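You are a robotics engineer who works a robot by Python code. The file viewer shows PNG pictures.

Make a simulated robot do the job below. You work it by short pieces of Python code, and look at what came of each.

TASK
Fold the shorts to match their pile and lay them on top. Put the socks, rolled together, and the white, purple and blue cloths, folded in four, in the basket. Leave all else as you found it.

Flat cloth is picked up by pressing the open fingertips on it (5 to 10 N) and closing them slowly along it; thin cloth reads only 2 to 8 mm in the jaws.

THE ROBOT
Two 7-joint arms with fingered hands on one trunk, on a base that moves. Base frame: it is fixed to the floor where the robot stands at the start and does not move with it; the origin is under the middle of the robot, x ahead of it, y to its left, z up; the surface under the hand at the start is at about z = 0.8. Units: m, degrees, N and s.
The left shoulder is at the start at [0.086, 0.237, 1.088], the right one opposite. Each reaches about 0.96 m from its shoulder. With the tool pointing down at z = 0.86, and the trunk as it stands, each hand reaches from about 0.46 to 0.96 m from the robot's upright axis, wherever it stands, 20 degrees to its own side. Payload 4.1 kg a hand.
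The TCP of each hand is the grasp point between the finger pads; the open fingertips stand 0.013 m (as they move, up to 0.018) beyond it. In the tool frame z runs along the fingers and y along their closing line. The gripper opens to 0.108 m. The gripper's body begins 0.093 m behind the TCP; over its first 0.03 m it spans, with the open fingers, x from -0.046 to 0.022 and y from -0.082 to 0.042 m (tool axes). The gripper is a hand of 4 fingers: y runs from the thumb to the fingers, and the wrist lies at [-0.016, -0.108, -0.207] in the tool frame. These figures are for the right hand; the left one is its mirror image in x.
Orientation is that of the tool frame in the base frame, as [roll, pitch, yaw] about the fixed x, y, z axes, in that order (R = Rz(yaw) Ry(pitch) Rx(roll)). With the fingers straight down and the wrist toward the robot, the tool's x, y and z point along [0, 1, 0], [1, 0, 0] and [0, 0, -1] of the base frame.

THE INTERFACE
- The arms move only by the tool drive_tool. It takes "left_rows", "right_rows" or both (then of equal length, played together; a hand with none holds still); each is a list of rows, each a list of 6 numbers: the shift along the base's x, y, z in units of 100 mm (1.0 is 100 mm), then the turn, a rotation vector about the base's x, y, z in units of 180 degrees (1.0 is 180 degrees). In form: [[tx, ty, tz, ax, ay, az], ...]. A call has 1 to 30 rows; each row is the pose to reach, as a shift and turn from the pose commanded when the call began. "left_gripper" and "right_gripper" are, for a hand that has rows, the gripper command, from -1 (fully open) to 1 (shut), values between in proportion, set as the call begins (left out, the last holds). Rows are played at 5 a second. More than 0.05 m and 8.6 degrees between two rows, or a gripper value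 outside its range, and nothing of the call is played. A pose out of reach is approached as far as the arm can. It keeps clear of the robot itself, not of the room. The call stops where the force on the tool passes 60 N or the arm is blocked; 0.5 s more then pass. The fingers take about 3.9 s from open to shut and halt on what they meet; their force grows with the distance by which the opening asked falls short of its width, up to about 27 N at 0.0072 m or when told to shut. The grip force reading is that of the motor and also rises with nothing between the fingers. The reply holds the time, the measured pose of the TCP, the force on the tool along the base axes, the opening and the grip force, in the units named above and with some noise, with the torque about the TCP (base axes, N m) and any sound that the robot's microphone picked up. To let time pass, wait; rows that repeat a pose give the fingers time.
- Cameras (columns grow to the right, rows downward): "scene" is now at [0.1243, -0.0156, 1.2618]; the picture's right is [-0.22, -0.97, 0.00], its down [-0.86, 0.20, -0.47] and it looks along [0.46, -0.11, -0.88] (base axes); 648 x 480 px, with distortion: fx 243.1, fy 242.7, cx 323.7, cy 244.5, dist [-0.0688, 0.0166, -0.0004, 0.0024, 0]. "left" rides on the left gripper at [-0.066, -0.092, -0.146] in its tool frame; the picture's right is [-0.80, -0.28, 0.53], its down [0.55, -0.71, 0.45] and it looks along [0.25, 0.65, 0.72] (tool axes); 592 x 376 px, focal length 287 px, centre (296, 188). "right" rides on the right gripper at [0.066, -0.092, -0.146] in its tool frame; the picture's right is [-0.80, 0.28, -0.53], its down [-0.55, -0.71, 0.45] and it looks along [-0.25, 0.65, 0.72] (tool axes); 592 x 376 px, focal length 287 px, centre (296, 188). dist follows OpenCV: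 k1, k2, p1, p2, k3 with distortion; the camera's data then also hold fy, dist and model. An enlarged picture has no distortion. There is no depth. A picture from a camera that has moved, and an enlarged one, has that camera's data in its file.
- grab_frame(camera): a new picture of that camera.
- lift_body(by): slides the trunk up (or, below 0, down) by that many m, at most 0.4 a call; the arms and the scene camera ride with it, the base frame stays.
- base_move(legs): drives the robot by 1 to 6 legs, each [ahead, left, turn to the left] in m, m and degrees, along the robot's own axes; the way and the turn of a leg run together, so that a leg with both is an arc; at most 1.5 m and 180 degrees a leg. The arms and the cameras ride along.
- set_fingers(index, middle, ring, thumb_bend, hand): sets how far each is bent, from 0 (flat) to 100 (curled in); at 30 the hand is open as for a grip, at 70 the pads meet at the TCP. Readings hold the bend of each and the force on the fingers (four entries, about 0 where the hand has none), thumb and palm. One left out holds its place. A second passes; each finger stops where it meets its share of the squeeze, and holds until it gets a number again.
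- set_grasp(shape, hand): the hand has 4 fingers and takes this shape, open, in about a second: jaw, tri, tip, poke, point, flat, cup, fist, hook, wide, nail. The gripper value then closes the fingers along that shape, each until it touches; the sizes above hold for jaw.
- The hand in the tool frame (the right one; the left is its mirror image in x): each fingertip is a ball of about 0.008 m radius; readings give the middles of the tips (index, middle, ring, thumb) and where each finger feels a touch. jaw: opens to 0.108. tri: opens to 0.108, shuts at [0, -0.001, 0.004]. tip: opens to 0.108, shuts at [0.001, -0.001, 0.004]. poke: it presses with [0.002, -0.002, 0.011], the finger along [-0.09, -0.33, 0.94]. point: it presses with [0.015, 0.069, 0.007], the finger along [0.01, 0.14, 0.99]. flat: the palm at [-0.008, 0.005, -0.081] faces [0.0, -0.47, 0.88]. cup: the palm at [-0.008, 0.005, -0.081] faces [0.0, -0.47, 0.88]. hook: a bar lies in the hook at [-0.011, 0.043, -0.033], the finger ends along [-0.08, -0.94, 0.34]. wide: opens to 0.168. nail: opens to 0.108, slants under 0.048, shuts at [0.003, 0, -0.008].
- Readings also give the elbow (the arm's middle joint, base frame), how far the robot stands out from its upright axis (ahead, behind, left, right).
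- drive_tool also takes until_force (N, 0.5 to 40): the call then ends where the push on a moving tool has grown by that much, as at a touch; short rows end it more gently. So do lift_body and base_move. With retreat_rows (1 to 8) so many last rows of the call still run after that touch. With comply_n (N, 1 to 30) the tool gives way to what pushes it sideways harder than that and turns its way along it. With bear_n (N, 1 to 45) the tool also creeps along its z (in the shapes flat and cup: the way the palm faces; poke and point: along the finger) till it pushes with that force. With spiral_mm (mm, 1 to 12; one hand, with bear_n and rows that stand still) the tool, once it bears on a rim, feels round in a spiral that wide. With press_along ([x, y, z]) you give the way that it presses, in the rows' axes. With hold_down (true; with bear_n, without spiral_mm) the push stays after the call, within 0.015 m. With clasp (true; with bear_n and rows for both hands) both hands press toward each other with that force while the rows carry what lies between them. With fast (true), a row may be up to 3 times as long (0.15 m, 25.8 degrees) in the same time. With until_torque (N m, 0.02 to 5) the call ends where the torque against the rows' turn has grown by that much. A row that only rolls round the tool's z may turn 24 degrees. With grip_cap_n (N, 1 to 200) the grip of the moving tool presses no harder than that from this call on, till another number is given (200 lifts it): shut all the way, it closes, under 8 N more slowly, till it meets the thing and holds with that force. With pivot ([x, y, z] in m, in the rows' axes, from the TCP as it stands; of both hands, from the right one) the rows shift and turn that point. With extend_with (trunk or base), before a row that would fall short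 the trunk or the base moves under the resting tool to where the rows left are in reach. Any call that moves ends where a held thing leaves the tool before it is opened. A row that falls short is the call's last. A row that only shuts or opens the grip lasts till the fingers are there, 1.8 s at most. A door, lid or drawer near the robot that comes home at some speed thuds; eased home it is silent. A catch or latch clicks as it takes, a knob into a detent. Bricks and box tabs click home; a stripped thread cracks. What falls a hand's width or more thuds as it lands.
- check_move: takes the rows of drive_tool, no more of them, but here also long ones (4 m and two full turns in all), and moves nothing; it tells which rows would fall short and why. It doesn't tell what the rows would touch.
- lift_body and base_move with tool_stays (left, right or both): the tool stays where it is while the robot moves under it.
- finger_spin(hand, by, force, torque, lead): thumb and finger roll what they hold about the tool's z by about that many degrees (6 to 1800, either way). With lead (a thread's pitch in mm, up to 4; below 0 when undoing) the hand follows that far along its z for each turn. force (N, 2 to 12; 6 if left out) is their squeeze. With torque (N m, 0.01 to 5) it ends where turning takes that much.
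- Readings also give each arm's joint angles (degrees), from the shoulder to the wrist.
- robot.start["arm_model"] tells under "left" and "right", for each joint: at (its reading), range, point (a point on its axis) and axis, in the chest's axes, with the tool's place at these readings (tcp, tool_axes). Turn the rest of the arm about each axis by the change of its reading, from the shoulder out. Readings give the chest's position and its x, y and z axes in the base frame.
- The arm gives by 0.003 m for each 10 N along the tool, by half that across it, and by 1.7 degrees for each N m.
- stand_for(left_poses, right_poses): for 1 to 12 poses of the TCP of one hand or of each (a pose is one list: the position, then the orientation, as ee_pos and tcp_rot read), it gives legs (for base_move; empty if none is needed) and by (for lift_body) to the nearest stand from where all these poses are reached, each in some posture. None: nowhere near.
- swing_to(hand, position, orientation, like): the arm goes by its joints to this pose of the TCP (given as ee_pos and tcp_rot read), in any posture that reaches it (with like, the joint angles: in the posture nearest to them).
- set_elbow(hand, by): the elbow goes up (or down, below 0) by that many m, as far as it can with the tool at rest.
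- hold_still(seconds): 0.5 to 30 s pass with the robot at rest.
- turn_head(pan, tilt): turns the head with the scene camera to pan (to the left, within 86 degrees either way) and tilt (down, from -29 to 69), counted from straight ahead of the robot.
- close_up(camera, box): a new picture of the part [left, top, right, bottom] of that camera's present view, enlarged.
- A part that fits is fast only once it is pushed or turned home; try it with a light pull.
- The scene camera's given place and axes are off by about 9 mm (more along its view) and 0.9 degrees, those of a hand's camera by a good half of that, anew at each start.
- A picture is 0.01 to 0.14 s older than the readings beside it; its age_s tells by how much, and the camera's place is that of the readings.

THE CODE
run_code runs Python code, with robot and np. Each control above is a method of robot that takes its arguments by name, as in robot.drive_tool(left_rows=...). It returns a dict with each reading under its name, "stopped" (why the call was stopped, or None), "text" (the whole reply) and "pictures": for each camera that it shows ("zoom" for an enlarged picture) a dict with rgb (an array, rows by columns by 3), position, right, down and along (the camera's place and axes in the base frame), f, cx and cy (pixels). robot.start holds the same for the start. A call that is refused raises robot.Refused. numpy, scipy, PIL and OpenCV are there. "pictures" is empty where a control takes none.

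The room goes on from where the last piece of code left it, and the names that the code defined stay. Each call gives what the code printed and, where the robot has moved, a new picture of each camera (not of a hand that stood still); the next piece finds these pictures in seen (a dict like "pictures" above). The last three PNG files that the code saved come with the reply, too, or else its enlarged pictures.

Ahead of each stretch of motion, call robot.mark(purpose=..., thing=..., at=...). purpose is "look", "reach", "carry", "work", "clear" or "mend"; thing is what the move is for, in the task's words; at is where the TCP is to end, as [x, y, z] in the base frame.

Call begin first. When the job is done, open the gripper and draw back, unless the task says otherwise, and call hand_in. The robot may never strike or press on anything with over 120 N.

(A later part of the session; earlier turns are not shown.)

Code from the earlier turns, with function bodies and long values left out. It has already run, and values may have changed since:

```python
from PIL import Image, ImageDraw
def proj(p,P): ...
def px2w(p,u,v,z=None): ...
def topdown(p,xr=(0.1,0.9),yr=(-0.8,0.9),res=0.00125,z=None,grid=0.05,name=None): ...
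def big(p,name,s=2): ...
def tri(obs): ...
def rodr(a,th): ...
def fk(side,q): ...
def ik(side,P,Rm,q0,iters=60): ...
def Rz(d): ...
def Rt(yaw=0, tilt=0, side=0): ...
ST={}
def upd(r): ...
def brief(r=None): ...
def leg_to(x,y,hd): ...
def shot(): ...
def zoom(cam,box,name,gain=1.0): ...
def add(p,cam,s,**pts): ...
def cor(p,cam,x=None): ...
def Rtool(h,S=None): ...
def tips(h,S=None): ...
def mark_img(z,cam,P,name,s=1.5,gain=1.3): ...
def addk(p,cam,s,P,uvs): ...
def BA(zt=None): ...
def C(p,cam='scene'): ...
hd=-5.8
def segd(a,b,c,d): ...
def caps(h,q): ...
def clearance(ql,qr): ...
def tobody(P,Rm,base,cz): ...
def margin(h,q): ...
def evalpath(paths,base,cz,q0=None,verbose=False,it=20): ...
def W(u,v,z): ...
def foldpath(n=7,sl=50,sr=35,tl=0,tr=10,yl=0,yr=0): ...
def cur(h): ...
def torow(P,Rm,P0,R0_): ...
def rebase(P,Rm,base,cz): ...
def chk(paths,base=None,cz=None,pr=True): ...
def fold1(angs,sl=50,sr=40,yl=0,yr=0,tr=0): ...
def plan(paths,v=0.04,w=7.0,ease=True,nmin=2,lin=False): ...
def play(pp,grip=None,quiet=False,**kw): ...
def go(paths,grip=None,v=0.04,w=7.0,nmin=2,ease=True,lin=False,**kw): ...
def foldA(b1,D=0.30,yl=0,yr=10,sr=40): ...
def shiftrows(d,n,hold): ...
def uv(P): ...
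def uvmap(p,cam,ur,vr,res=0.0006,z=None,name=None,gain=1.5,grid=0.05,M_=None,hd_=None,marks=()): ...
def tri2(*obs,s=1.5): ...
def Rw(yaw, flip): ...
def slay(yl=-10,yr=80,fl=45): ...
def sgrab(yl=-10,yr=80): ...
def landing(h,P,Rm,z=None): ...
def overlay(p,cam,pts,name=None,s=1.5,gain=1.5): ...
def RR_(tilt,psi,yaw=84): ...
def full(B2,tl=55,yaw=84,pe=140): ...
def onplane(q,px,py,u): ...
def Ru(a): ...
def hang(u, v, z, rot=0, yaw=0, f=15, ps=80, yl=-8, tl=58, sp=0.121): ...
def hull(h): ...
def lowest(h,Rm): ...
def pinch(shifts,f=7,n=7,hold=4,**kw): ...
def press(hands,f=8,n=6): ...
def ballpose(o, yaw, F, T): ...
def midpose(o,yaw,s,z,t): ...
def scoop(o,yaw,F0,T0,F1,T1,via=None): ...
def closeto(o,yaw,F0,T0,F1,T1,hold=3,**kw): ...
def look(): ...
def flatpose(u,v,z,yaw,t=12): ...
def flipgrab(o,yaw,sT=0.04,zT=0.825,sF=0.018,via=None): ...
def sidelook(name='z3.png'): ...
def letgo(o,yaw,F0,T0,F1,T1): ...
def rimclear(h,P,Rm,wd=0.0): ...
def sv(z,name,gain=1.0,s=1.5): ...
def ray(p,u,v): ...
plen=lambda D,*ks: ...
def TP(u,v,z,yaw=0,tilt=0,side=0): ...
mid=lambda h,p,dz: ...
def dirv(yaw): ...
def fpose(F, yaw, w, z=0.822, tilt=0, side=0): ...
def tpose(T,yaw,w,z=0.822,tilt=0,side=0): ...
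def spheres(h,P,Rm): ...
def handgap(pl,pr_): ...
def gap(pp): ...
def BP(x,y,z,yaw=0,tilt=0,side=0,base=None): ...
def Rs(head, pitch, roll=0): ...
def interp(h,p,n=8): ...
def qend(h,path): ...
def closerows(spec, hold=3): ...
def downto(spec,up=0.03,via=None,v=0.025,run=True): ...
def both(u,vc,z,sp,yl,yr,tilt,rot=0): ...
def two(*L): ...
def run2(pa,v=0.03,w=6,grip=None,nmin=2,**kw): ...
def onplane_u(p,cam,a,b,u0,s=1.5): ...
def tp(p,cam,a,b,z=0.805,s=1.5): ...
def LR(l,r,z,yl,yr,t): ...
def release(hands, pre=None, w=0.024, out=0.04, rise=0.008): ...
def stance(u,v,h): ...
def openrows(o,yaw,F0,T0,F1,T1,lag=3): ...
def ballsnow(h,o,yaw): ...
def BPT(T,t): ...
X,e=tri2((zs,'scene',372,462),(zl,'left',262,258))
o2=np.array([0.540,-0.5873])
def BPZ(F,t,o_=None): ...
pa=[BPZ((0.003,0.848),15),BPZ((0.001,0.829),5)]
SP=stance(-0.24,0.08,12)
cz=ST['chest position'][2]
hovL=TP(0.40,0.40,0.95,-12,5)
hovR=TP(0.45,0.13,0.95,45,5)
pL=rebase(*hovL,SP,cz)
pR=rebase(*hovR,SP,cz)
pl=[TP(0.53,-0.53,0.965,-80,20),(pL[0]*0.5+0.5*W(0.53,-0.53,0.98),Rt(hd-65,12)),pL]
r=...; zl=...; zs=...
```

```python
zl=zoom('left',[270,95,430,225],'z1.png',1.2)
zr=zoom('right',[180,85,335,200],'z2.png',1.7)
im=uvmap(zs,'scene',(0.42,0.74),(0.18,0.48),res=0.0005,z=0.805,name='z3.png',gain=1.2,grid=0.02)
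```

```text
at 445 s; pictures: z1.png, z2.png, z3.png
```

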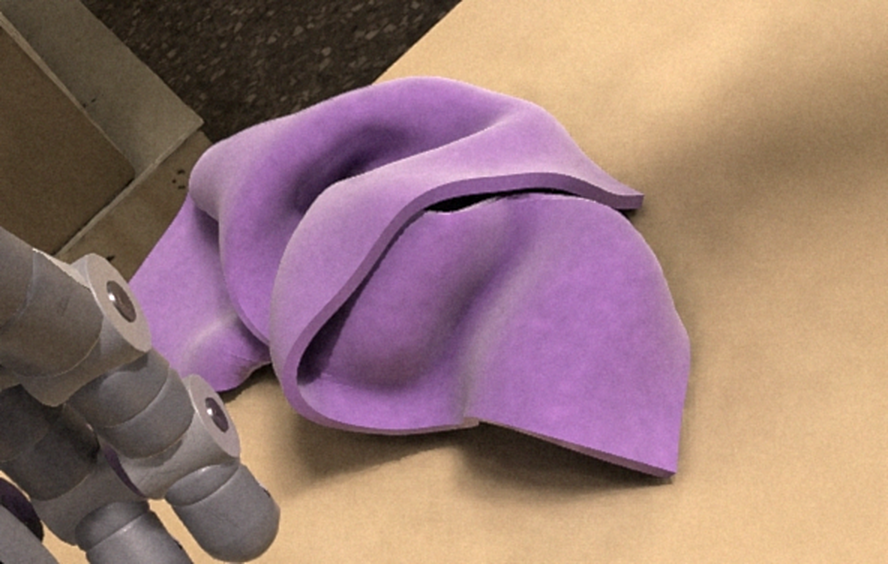

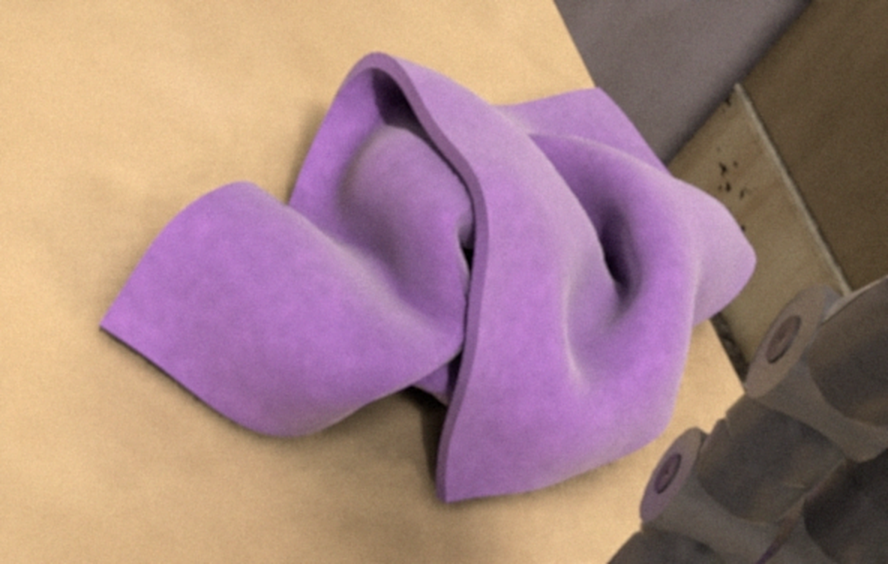

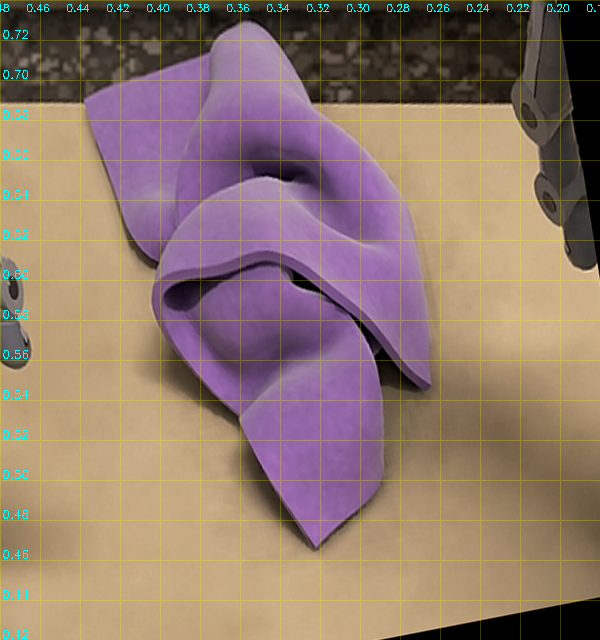

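```python
PP={}
for k,o_ in {'P1':[(zl,'left',675,473),(zr,'right',101,326),(zs,'scene',567,620)],'P2':[(zl,'left',642,196),(zr,'right',447,501),(zs,'scene',752,497)],'hump':[(zl,'left',478,420),(zr,'right',240,183),(zs,'scene',520,495)],
   'top':[(zl,'left',284,380),(zr,'right',375,53),(zs,'scene',460,395)],'e14':[(zl,'left',690,345),(zr,'right',262,435),(zs,'scene',668,573)],'P4':[(zr,'right',597,88),(zs,'scene',449,234)],
   'e21':[(zl,'left',425,195),(zr,'right',483,200),(zs,'scene',610,368)],'e23':[(zr,'right',655,440),(zs,'scene',768,365),(zl,'left',535,103)]}.items():
    X,e=tri2(*o_); PP[k]=X; print(k,np.round(uv(X),3),e)
print('len',plen(PP,'P2','e21','top','hump','P1'))
im1=uvmap(zl,'left',(0.43,0.65),(0.20,0.42),res=0.0004,z=0.805,gain=1.2,grid=0.02)
im2=uvmap(zr,'right',(0.43,0.65),(0.20,0.42),res=0.0004,z=0.805,gain=1.6,grid=0.02)
Image.fromarray(np.hstack([im1,im2])).save('z1.png')
print(np.round(uv(np.r_[ST['robot x, y, heading'][:2],0]),3))
for B,cz in [(ST['robot x, y, heading'],1.282),(stance(-0.21,0.12,0),1.282),(stance(-0.21,0.12,0),1.2),(stance(-0.21,0.15,-8),1.2)]:
    print([evalpath({'left':interp('left',TP(0.49,0.32,0.816,y_,-3),6)},B,cz,it=30)[::2] for y_ in (-80,-100,-115,-130)],[evalpath({'right':[TP(0.56,0.275,0.82,y_,5)]},B,cz,it=60)[::2] for y_ in (20,50,80)])
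```

```text
P1 [0.466 0.322 0.805] 2.1
P2 [0.548 0.264 0.804] 2.3
hump [0.503 0.35  0.831] 4.7
top [0.544 0.383 0.849] 5.6
e14 [0.501 0.29  0.8  ] 7.2
P4 [0.693 0.439 0.802] 0.8
e21 [0.546 0.319 0.866] 4.0
e23 [0.599 0.265 0.828] 15.7
len 0.257
[-0.246  0.083  0.   ]
[(np.float64(0.031), 12), (np.float64(0.064), 26), (np.float64(0.084), 14), (np.float64(0.104), 23)] [(np.float64(0.0), 33), (np.float64(0.0), 2), (np.float64(0.11), 2)]
[(np.float64(0.0), 27), (np.float64(0.0), 28), (np.float64(0.0), 28), (np.float64(0.011), 23)] [(np.float64(0.0), 20), (np.float64(0.017), 2), (np.float64(0.255), 2)]
[(np.float64(0.0), 21), (np.float64(0.0), 22), (np.float64(0.0), 22), (np.float64(0.0), 23)] [(np.float64(0.0), 29), (np.float64(0.0), 25), (np.float64(0.058), 2)]
[(np.float64(0.0), 15), (np.float64(0.0), 16), (np.float64(0.0), 16), (np.float64(0.0), 17)] [(np.float64(0.0), 20), (np.float64(0.004), 2), (np.float64(0.079), 2)]
at 445 s; pictures: z1.png
```

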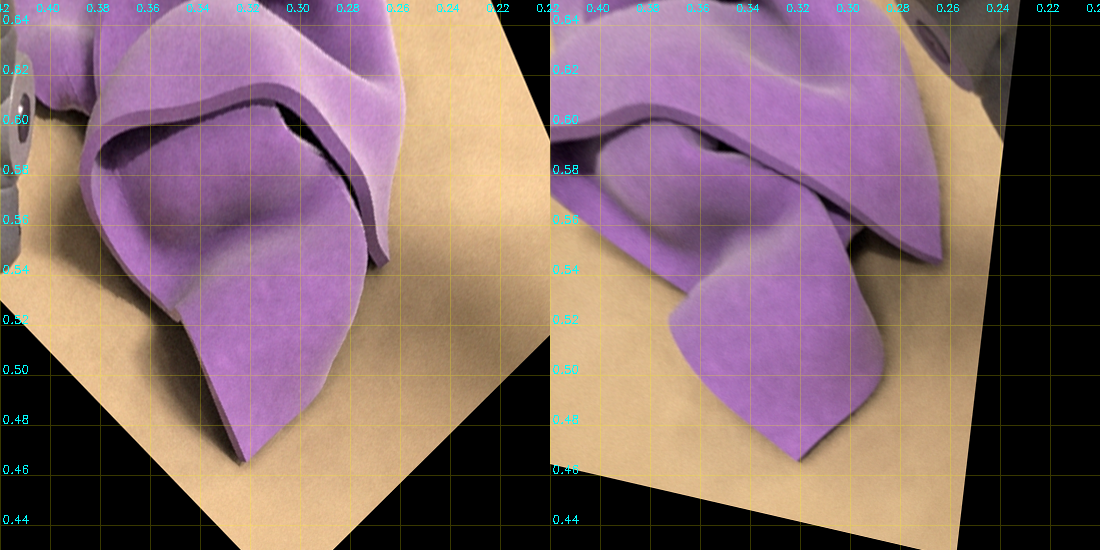

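```python
P1=np.array([0.466,0.322]); e14=dirv(-42)
oL=P1+0.017*e14
specL=(tuple(oL),-130,(-0.020,0.8078),(0.037,0.8185),(0.0195,0.8085),(0.034,0.8135))
a0=ballpose(*specL[:4]); a1=ballpose(specL[0],specL[1],*specL[4:]); print(a0[2])
gR=fpose((0.583,0.279),15,0.045,0.816,4)
for b_ in [(-0.21,0.12,0),(-0.21,0.13,-4),(-0.215,0.13,0),(-0.215,0.15,3)]:
    B=stance(*b_)
    print(b_,evalpath({'left':interp('left',a0[:2],6)+[a1[:2]]},B,1.282,it=30)[::2],evalpath({'right':[gR]},B,1.282,it=60)[::2])
    print('  ',chk({'left':[TP(0.46,0.34,0.9,-60,0),TP(0.47,0.33,0.87,-110,-5),a0[:2],a1[:2]],'right':[gR]*4},B,pr=False)[:300])
```

```text
0.04249560328162817
(-0.21, 0.12, 0) (np.float64(0.0), 28) (np.float64(0.0), 20)
   every row is in reach
(-0.21, 0.13, -4) (np.float64(0.0), 25) (np.float64(0.0), 12)
   every row is in reach
(-0.215, 0.13, 0) (np.float64(0.0), 29) (np.float64(0.0), 21)
   every row is in reach
(-0.215, 0.15, 3) (np.float64(0.0), 30) (np.float64(0.0), 31)
   every row is in reach
at 445 s; pictures: scene
```

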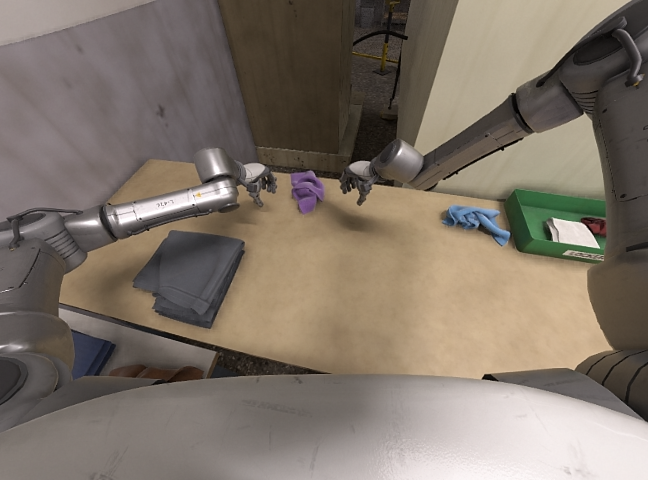

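```python
for b_ in [(-0.207,0.09,0),(-0.207,0.10,0),(-0.21,0.12,0)]:
    B=stance(*b_); t=chk({'left':[TP(0.46,0.34,0.9,-60,0),TP(0.47,0.33,0.87,-110,-5),a0[:2],a1[:2]],'right':[gR]*4},B,pr=False); print(b_,t[:200])
    if 'every' in t: break
robot.mark(purpose='reach',thing='purple cloth',at=a1[0].tolist())
r=robot.base_move(legs=[leg_to(*B)]); brief(r)
print(np.round(uv(np.r_[ST['robot x, y, heading'][:2],0]),3),np.round(uv(cur('left')[0]),3),np.round(uv(cur('right')[0]),3))
spec={'left':specL}
ok=downto(spec,up=0.03,via={'left':[TP(0.47,0.315,0.90,-95,-4)]},v=0.025,run=False)
```

```text
(-0.207, 0.09, 0) every row is in reach
t 446.5 stop=None base [0.0074, 0.3192, -5.7] chest z 1.281
 left p[0.7168, 0.4235, 0.9502] r[174.8, 0.1, 60.2] F[0.3, 1.0, -1.1] w0.0442 g0.0 ff[0.0, 0.1, 0.1, 0.0, 0.0, 0.1] q[52, 55, -66, 107, 38, -50, 51]
 right p[0.6815, 0.1513, 0.9498] r[175.1, -0.1, 117.3] F[0.8, -0.8, 0.5] w0.0435 g0.0 ff[0.0, 0.0, 0.0, 0.1, 0.0, 0.0] q[99, 45, -135, 97, -5, -16, 129]
[-0.206  0.093  0.   ] [0.489 0.269 0.95 ] [ 0.482 -0.006  0.95 ]
gap 0.212 open {'left': np.float64(0.042)} every row is in reach | every row is in reach
at 447 s; pictures: scene, right, left
```

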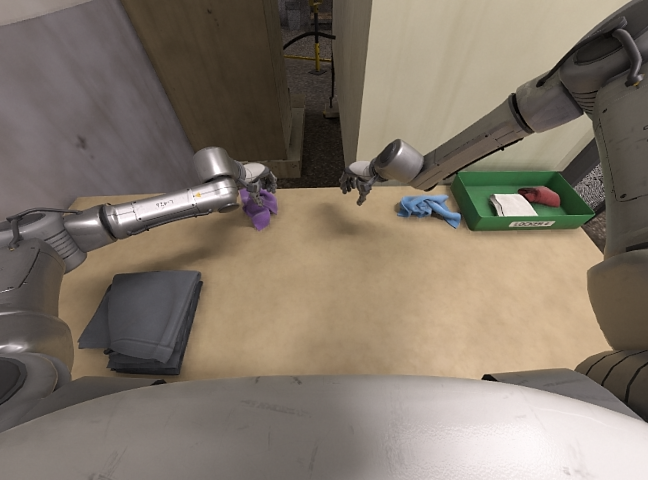

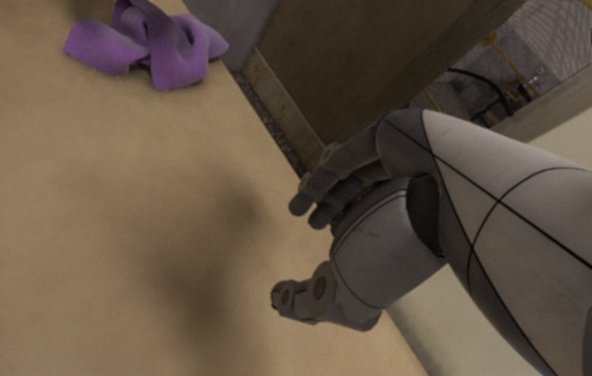

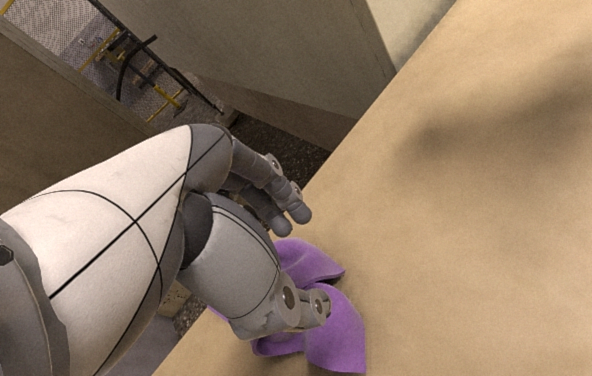

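```python
ok=downto(spec,up=0.03,via={'left':[TP(0.48,0.305,0.905,-90,-4)]},v=0.025)
zl=zoom('left',[230,150,480,350],'z1.png',1.2)
zr=zoom('right',[30,0,230,140],'z2.png',1.7)
```

```text
gap 0.211 open {'left': np.float64(0.042)} every row is in reach | every row is in reach
 down left None [0.8, 0.9, 5.9] [0.8089 0.8089 0.8119 0.82  ] 0.0422
at 450 s; pictures: scene, left, z1.png, z2.png
```

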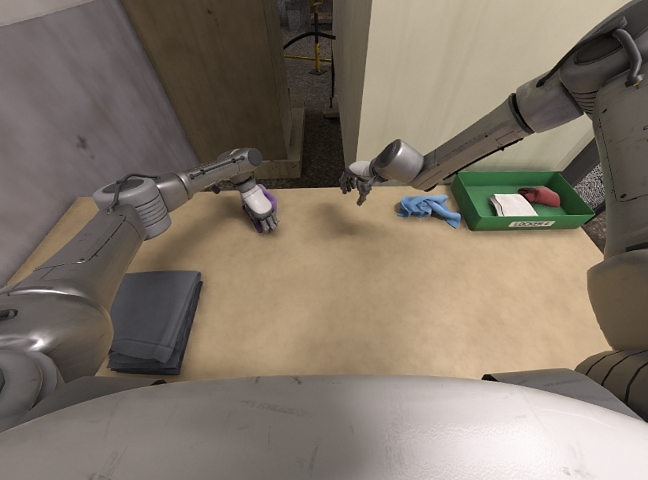

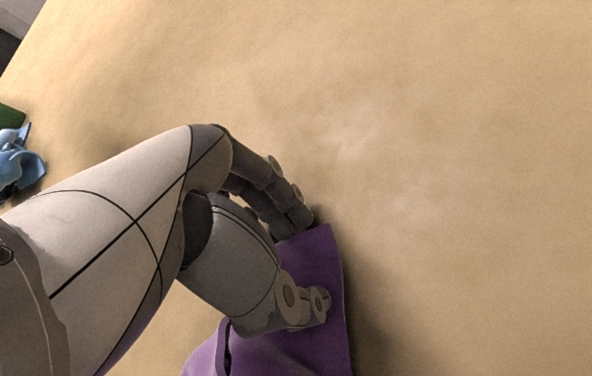

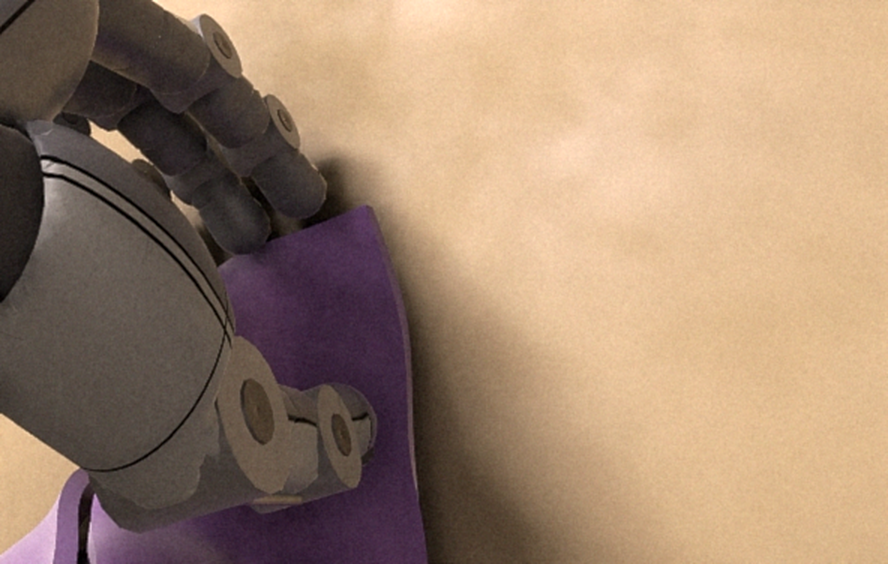

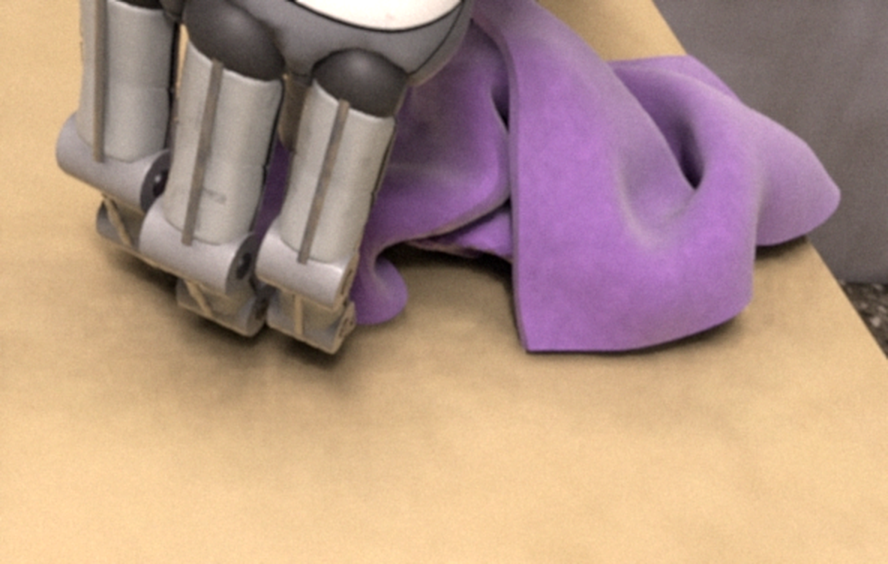

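```python
spec={'left':(specL[0],-130,(-0.020,0.8082),(0.037,0.8165),(0.0145,0.8088),(0.029,0.8135))}
play(closerows(spec,hold=4),grip={'left':0}); print(np.round(tips('left')[:,2],4))
zl=zoom('left',[230,150,480,350],'z1.png',1.4)
```

```text
t 453.3 stop=None base [0.0074, 0.3193, -5.7] chest z 1.281
 left p[0.7268, 0.4808, 0.8152] r[-161.9, -0.2, -45.7] F[-0.4, 2.4, 5.0] w0.0000 g27.0 ff[0.0, 0.0, 0.0, 0.0, 0.0, 0.0] q[65, 36, -77, 60, 101, -73, -99]
 right p[0.6816, 0.151, 0.9497] r[175.0, -0.1, 117.3] F[1.2, -0.4, 1.1] w0.0435 g0.0 ff[0.1, 0.1, 0.1, 0.0, 0.0, 0.0] q[99, 45, -135, 97, -5, -16, 129]
[0.8125 0.8105 0.815  0.8176]
at 453 s; pictures: scene, left, z1.png
```

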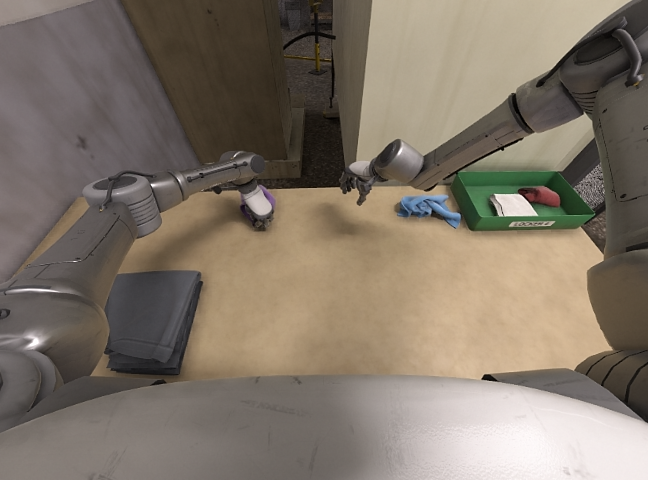

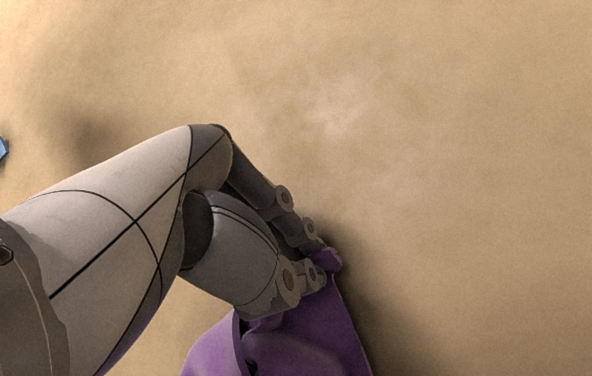

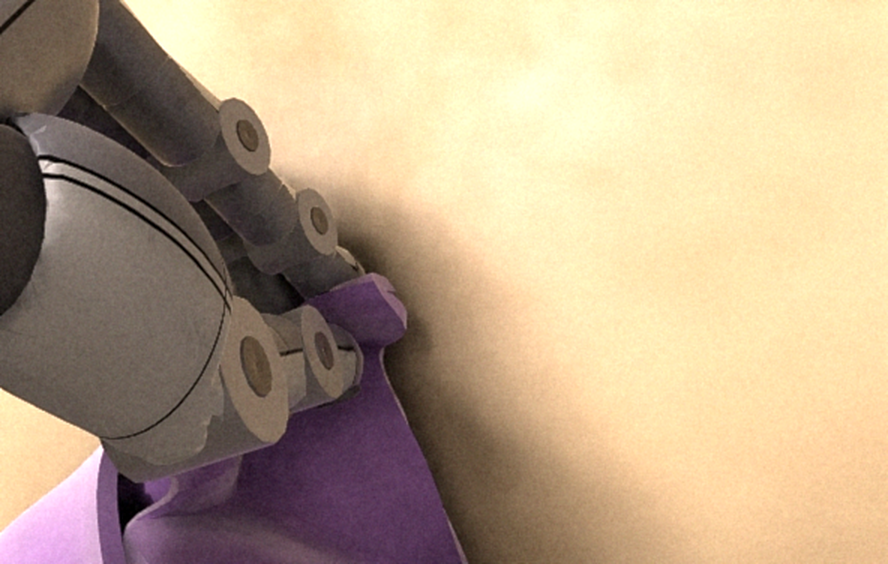

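```python
robot.mark(purpose='work',thing='purple cloth',at=W(0.50,0.45,0.90).tolist())
pl=[TP(0.487,0.335,0.86,-122,-10),TP(0.49,0.385,0.905,-98,4),TP(0.495,0.45,0.905,-72,16)]
prr=interp('right',TP(0.52,0.17,0.91,25,5),3)
run2({'left':pl,'right':prr},v=0.022,w=6.5)
zr=zoom('right',[110,30,350,240],'z2.png',1.7)
zs=zoom('scene',[215,160,315,245],'z3.png',1.2)
zl=zoom('left',[240,130,520,376],'z1.png',1.2)
```

```text
every row is in reach gap 0.179 (np.float64(0.0), np.float64(0.175), 32)
t 457.1 stop=None base [0.0073, 0.3193, -5.7] chest z 1.281
 left p[0.7398, 0.6034, 0.9028] r[164.3, 0.3, 12.1] F[1.1, 2.3, -0.9] w0.0000 g26.8 ff[0.0, 0.1, 0.0, 0.0, 0.1, 0.0] q[52, 59, -56, 62, 132, -60, -80]
 right p[0.738, 0.3229, 0.91] r[175.1, 0.0, 109.3] F[0.6, 0.8, 1.6] w0.0435 g0.0 ff[0.0, 0.1, 0.0, 0.0, 0.0, 0.0] q[96, 20, -128, 82, 30, -27, 114]
at 457 s; pictures: scene, right, left, z2.png, z3.png, z1.png
```

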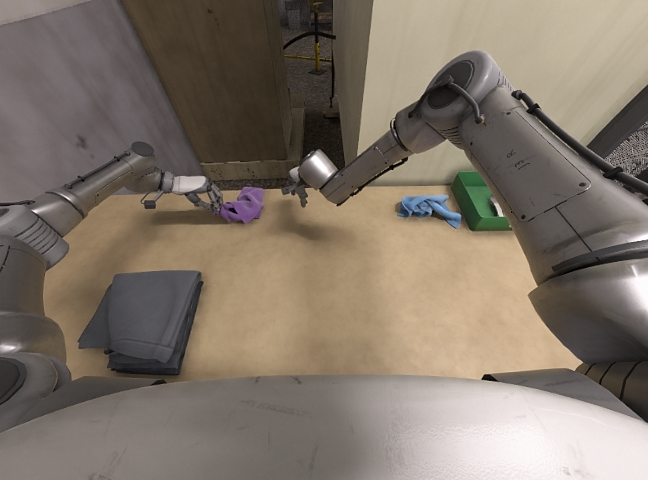

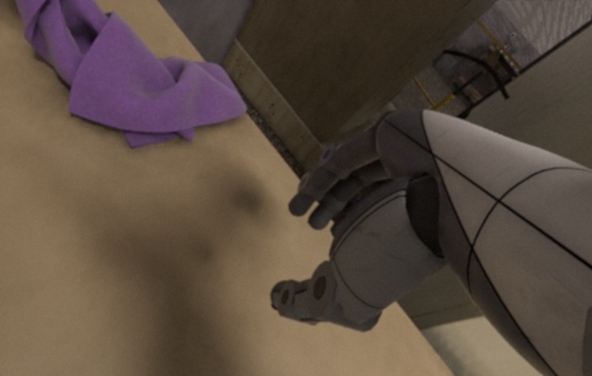

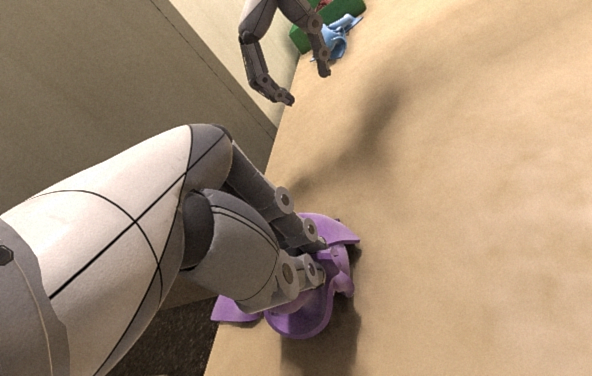

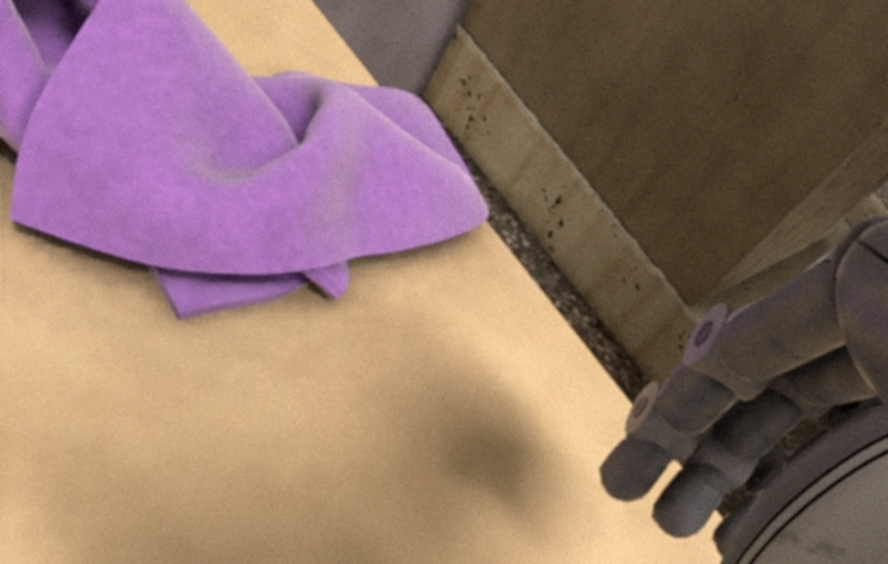

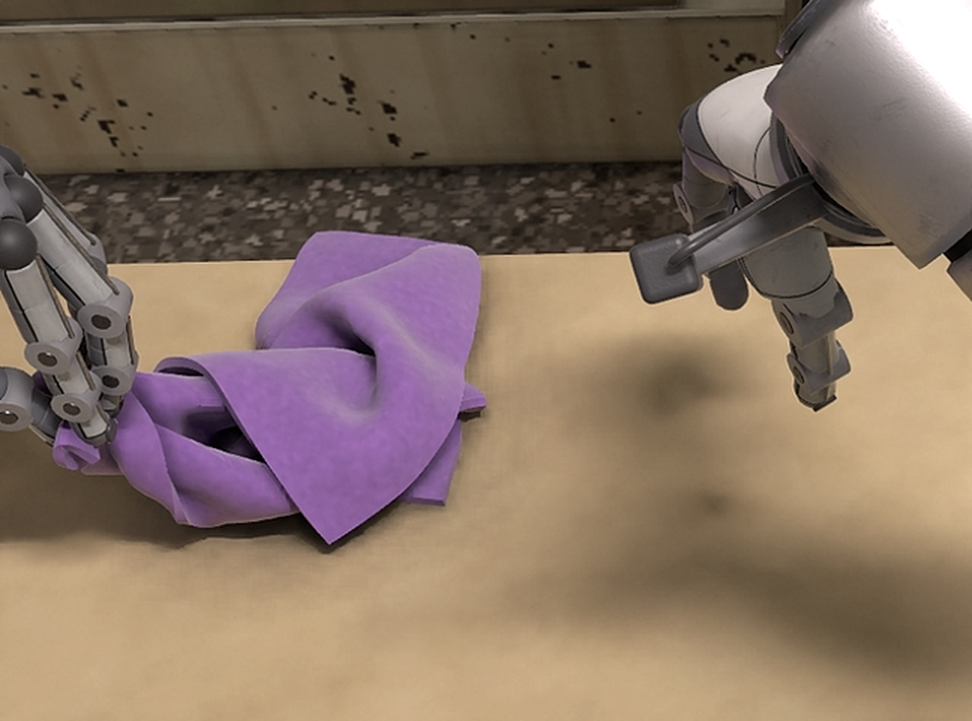

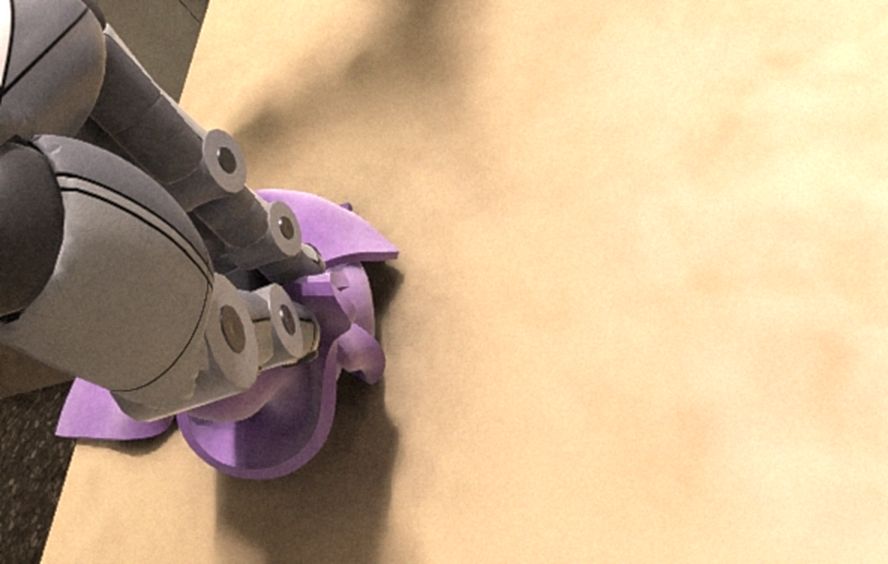

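```python
zr=zoom('right',[30,40,230,170],'z2.png',1.8)
zl=zoom('left',[290,195,400,305],'z1.png',1.2)
zs=zoom('scene',[228,195,272,230],'z3.png',1.3)
```

```text
at 457 s; pictures: z2.png, z1.png, z3.png
```

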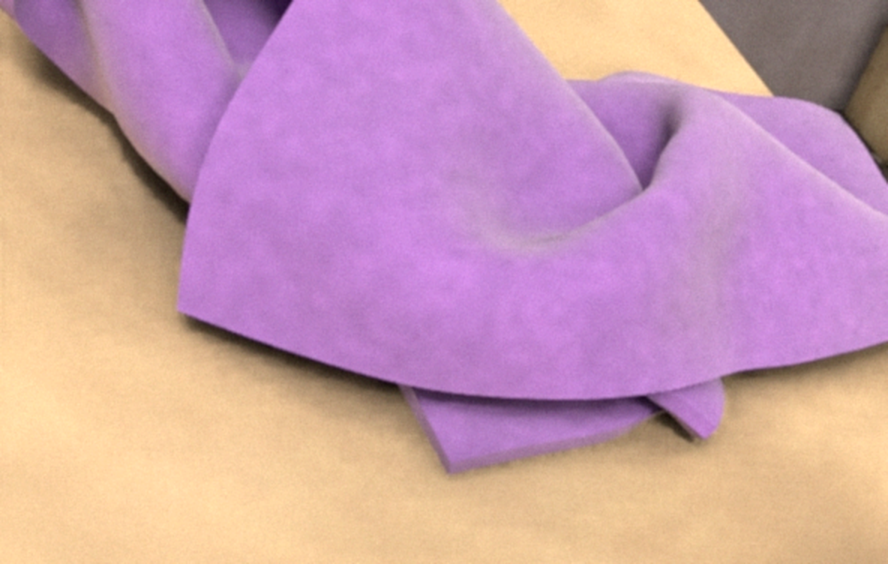

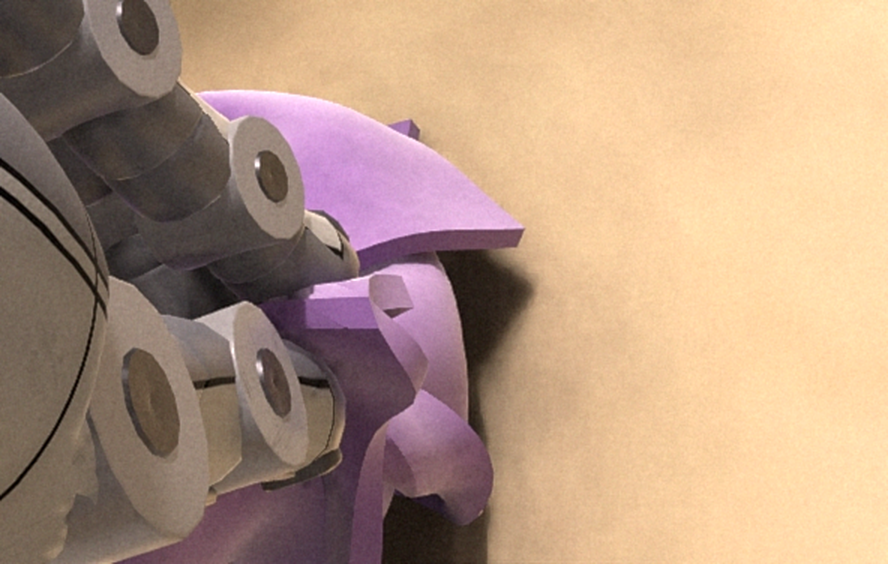

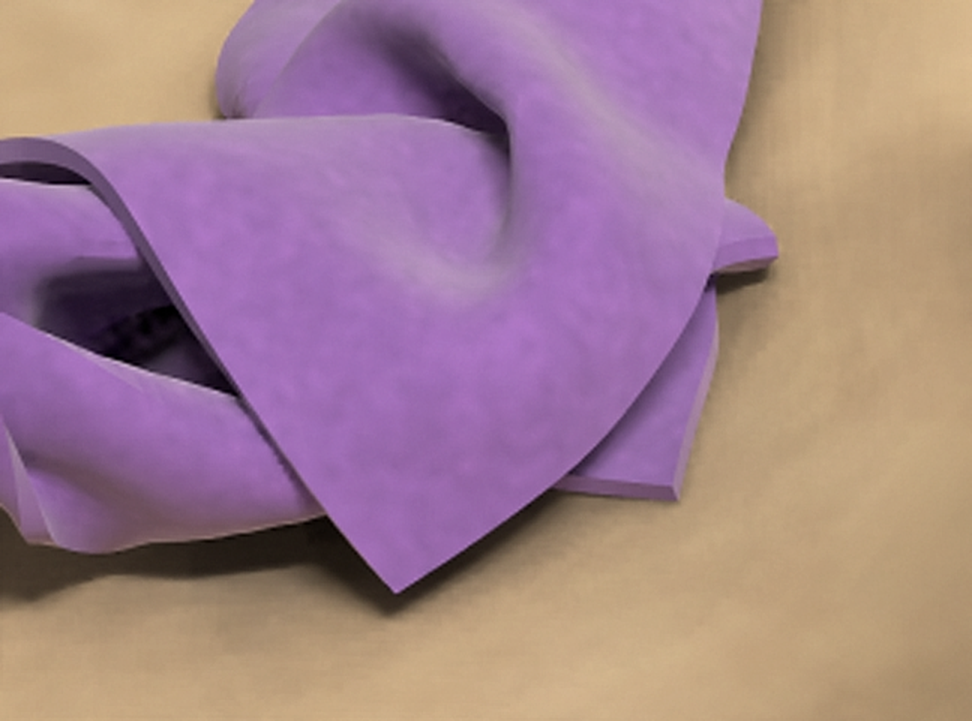

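```python
X,e=tri2((zl,'left',524,229),(zr,'right',178,311),(zs,'scene',397,593)); print('P2',np.round(uv(X),4),e)
X,e=tri2((zl,'left',412,120),(zr,'right',449,461),(zs,'scene',673,487)); print('P4',np.round(uv(X),4),e)
def curve3(pa,ca,pts,pb,cb,poly,zs_=np.arange(0.795,0.91,0.0005)):
    # for pixels in view a, find the height at which they fall on the polyline of view b
    out=[]; poly=np.array(poly,float); dense=np.vstack([np.linspace(poly[i],poly[i+1],60) for i in range(len(poly)-1)])
    for a,b in pts:
        best=None
        for z in zs_:
            P=px2w(cor(pa,ca),(a+0.5)/1.5-0.5,(b+0.5)/1.5-0.5,z); q=(proj(cor(pb,cb),P)+0.5)*1.5-0.5; d=np.linalg.norm(dense-q,axis=1).min()
            if best is None or d<best[0]: best=(d,P)
        out.append((np.round(uv(best[1]),3).tolist(),round(best[0],1)))
    return out
print('left edge',curve3(zs,'scene',[(360,555),(325,512),(280,450),(240,395),(190,320)],zr,'right',[(178,311),(188,210),(210,140),(245,75),(295,0)]))
print('right edge',curve3(zs,'scene',[(470,545),(553,488),(620,420),(680,335)],zr,'right',[(178,311),(290,352),(400,385),(480,397),(560,400),(650,393),(720,378)]))
print('lower lobe',curve3(zs,'scene',[(325,515),(220,535)],zl,'left',[(435,255),(458,300),(468,360),(466,420)]))
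```

```text
P2 [0.4955 0.3767 0.8116] 5.6
P4 [0.5249 0.3328 0.8053] 5.5
left edge [([0.499, 0.382, 0.82], np.float64(0.7)), ([0.501, 0.386, 0.828], np.float64(0.9)), ([0.508, 0.392, 0.838], np.float64(0.6)), ([0.516, 0.399, 0.844], np.float64(0.7)), ([0.527, 0.407, 0.852], np.float64(0.9))]
right edge [([0.502, 0.363, 0.818], np.float64(0.3)), ([0.528, 0.355, 0.804], np.float64(0.2)), ([0.535, 0.342, 0.814], np.float64(0.2)), ([0.549, 0.33, 0.822], np.float64(0.4))]
lower lobe [([0.506, 0.388, 0.822], np.float64(0.7)), ([0.5, 0.405, 0.824], np.float64(0.6))]
at 457 s; pictures: none, as the robot has not moved
```

```python
pl=[TP(0.505,0.41,1.0,-80,14),TP(0.50,0.31,1.14,-72,18),TP(0.48,0.17,1.235,-62,22)]
pre=(W(0.37,0.045,0.985),Rs(hd+28,28))
prr=[(W(0.47,0.08,0.96),interp('right',pre,3)[0][1]),(W(0.41,0.04,0.985),interp('right',pre,3)[1][1]),pre]
pp=plan({'left':pl,'right':prr},v=0.028,w=7)
t=chk(pp); print(gap(pp)); print(evalpath({h:pp[h][::3]+[pp[h][-1]] for h in pp},ST['robot x, y, heading'],1.282,verbose=True,it=30))
tg=(W(0.46,0.13,0.965),Rs(hd+28,28)); chk({'right':[prr[0],prr[1],pre,tg]})
```

```text
every row is in reach
0.22
0  l e0.000 [ 43  49 -27  63 107 -73 -72] elb z1.13 r e0.000 [ 70  26 -88  84  31 -49  76] elb z1.18 cl 0.20
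1  l e0.000 [ 47  49 -26  66 105 -79 -68] elb z1.15 r e0.000 [ 54  34 -72 101  14 -61  88] elb z1.11 cl 0.24
2  l e0.000 [ 50  50 -26  73 106 -79 -59] elb z1.17 r e0.000 [ 39  32 -59 110   0 -69  95] elb z1.04 cl 0.26
3  l e0.000 [ 52  52 -25  84 105 -75 -45] elb z1.18 r e0.000 [ 25  23 -47 116 -14 -74  95] elb z0.97 cl 0.26
4  l e0.000 [ 55  52 -26  93 101 -69 -30] elb z1.20 r e0.000 [ 13  10 -40 117 -29 -72  97] elb z0.92 cl 0.25
5  l e0.000 [ 59  52 -30 101  94 -63 -14] elb z1.22 r e0.000 [  6   2 -39 115 -42 -71 109] elb z0.90 cl 0.24
6  l e0.000 [ 64  50 -35 106  85 -58   1] elb z1.24 r e0.000 [  3  -2 -40 113 -52 -71 122] elb z0.90 cl 0.22
7  l e0.000 [ 64  51 -36 106  86 -57   1] elb z1.24 r e0.000 [  3  -2 -41 113 -52 -72 122] elb z0.90 cl 0.22
(np.float64(0.0), np.float64(0.198), 21)
every row is in reach
at 457 s; pictures: scene
```

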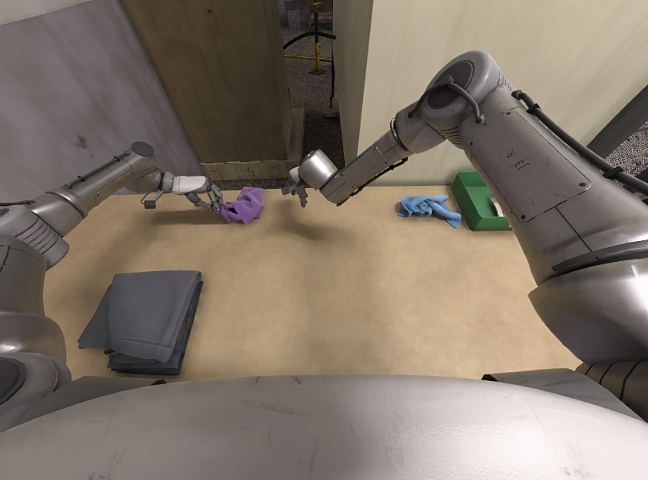

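```python
pl=[TP(0.505,0.41,1.0,-76,14),TP(0.50,0.31,1.14,-62,18),TP(0.47,0.19,1.24,-42,24)]
pre=(W(0.385,0.03,1.0),Rs(hd+55,38))
ip=interp('right',pre,3)
prr=[(W(0.47,0.08,0.96),ip[0][1]),(W(0.42,0.04,0.99),ip[1][1]),pre]
pp=plan({'left':pl,'right':prr},v=0.028,w=7)
t=chk(pp); print(gap(pp)); print(evalpath({h:pp[h][::5]+[pp[h][-1]] for h in pp},ST['robot x, y, heading'],1.282,verbose=True,it=30))
if 'every' in t:
    robot.mark(purpose='carry',thing='purple cloth',at=pl[-1][0].tolist())
    play(pp,grip={'right':0.05}); print(ST['right_elbow'])
    zs=zoom('scene',[210,80,390,260],'z3.png',1.2)
```

```text
every row is in reach
0.221
0  l e0.000 [ 42  49 -27  63 107 -73 -71] elb z1.13 r e0.000 [ 71  26 -88  85  32 -49  75] elb z1.19 cl 0.20
1  l e0.000 [ 47  52 -26  76 105 -75 -55] elb z1.16 r e0.000 [ 51  40 -68 109  16 -61  93] elb z1.12 cl 0.25
2  l e0.000 [ 50  55 -27  96  96 -64 -25] elb z1.19 r e0.000 [ 34  37 -53 120   6 -69 100] elb z1.03 cl 0.24
3  l e0.000 [ 57  56 -36 115  68 -56  20] elb z1.22 r e0.000 [ 17  21 -40 124  -8 -74 101] elb z0.94 cl 0.23
4  l e0.000 [ 61  55 -40 119  59 -58  33] elb z1.24 r e0.000 [ 12  14 -35 125 -13 -74  98] elb z0.92 cl 0.22
(np.float64(0.0), np.float64(0.199), 19)
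t 462.0 stop=None base [0.0073, 0.3193, -5.7] chest z 1.281
 left p[0.6895, 0.3471, 1.2398] r[155.4, 0.0, 42.2] F[-0.1, 1.5, -0.6] w0.0000 g26.8 ff[0.1, 0.0, 0.1, 0.0, 0.0, 0.1] q[85, 71, -76, 121, 54, -33, 52]
 right p[0.589, 0.1958, 0.9998] r[-179.7, -51.7, 48.9] F[-0.5, -0.4, -0.7] w0.0490 g0.1 ff[0.1, 0.0, 0.0, 0.0, 0.0, 0.0] q[44, 48, -77, 128, -9, -77, 152]
[0.291, -0.186, 1.105]
at 462 s; pictures: scene, right, left, z3.png
```

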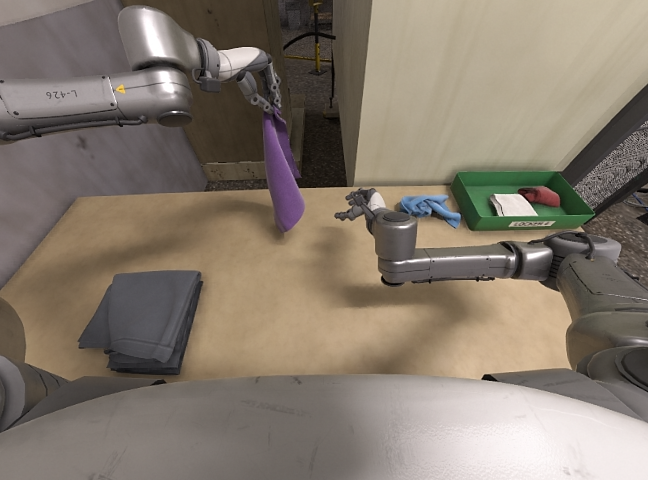

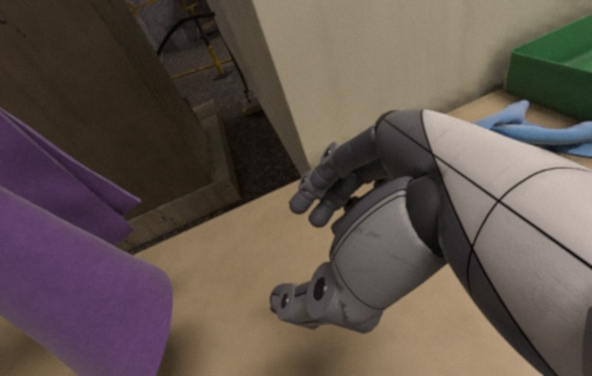

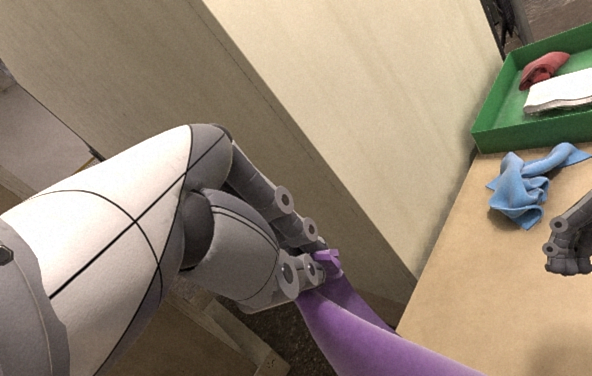

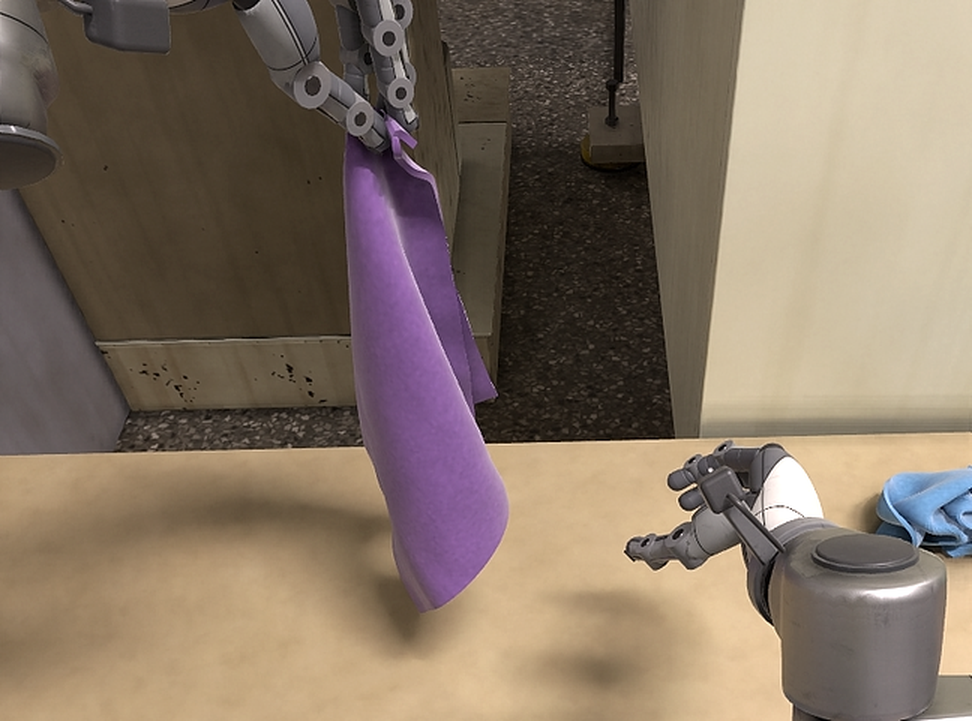

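```python
zr=zoom('right',[0,90,260,330],'z2.png',2.2)
zs2=zoom('scene',[258,125,328,195],'z1.png',1.7)
zl=zoom('left',[270,220,480,376],'z3.png',1.5)
```

```text
at 467 s; pictures: z2.png, z1.png, z3.png
```

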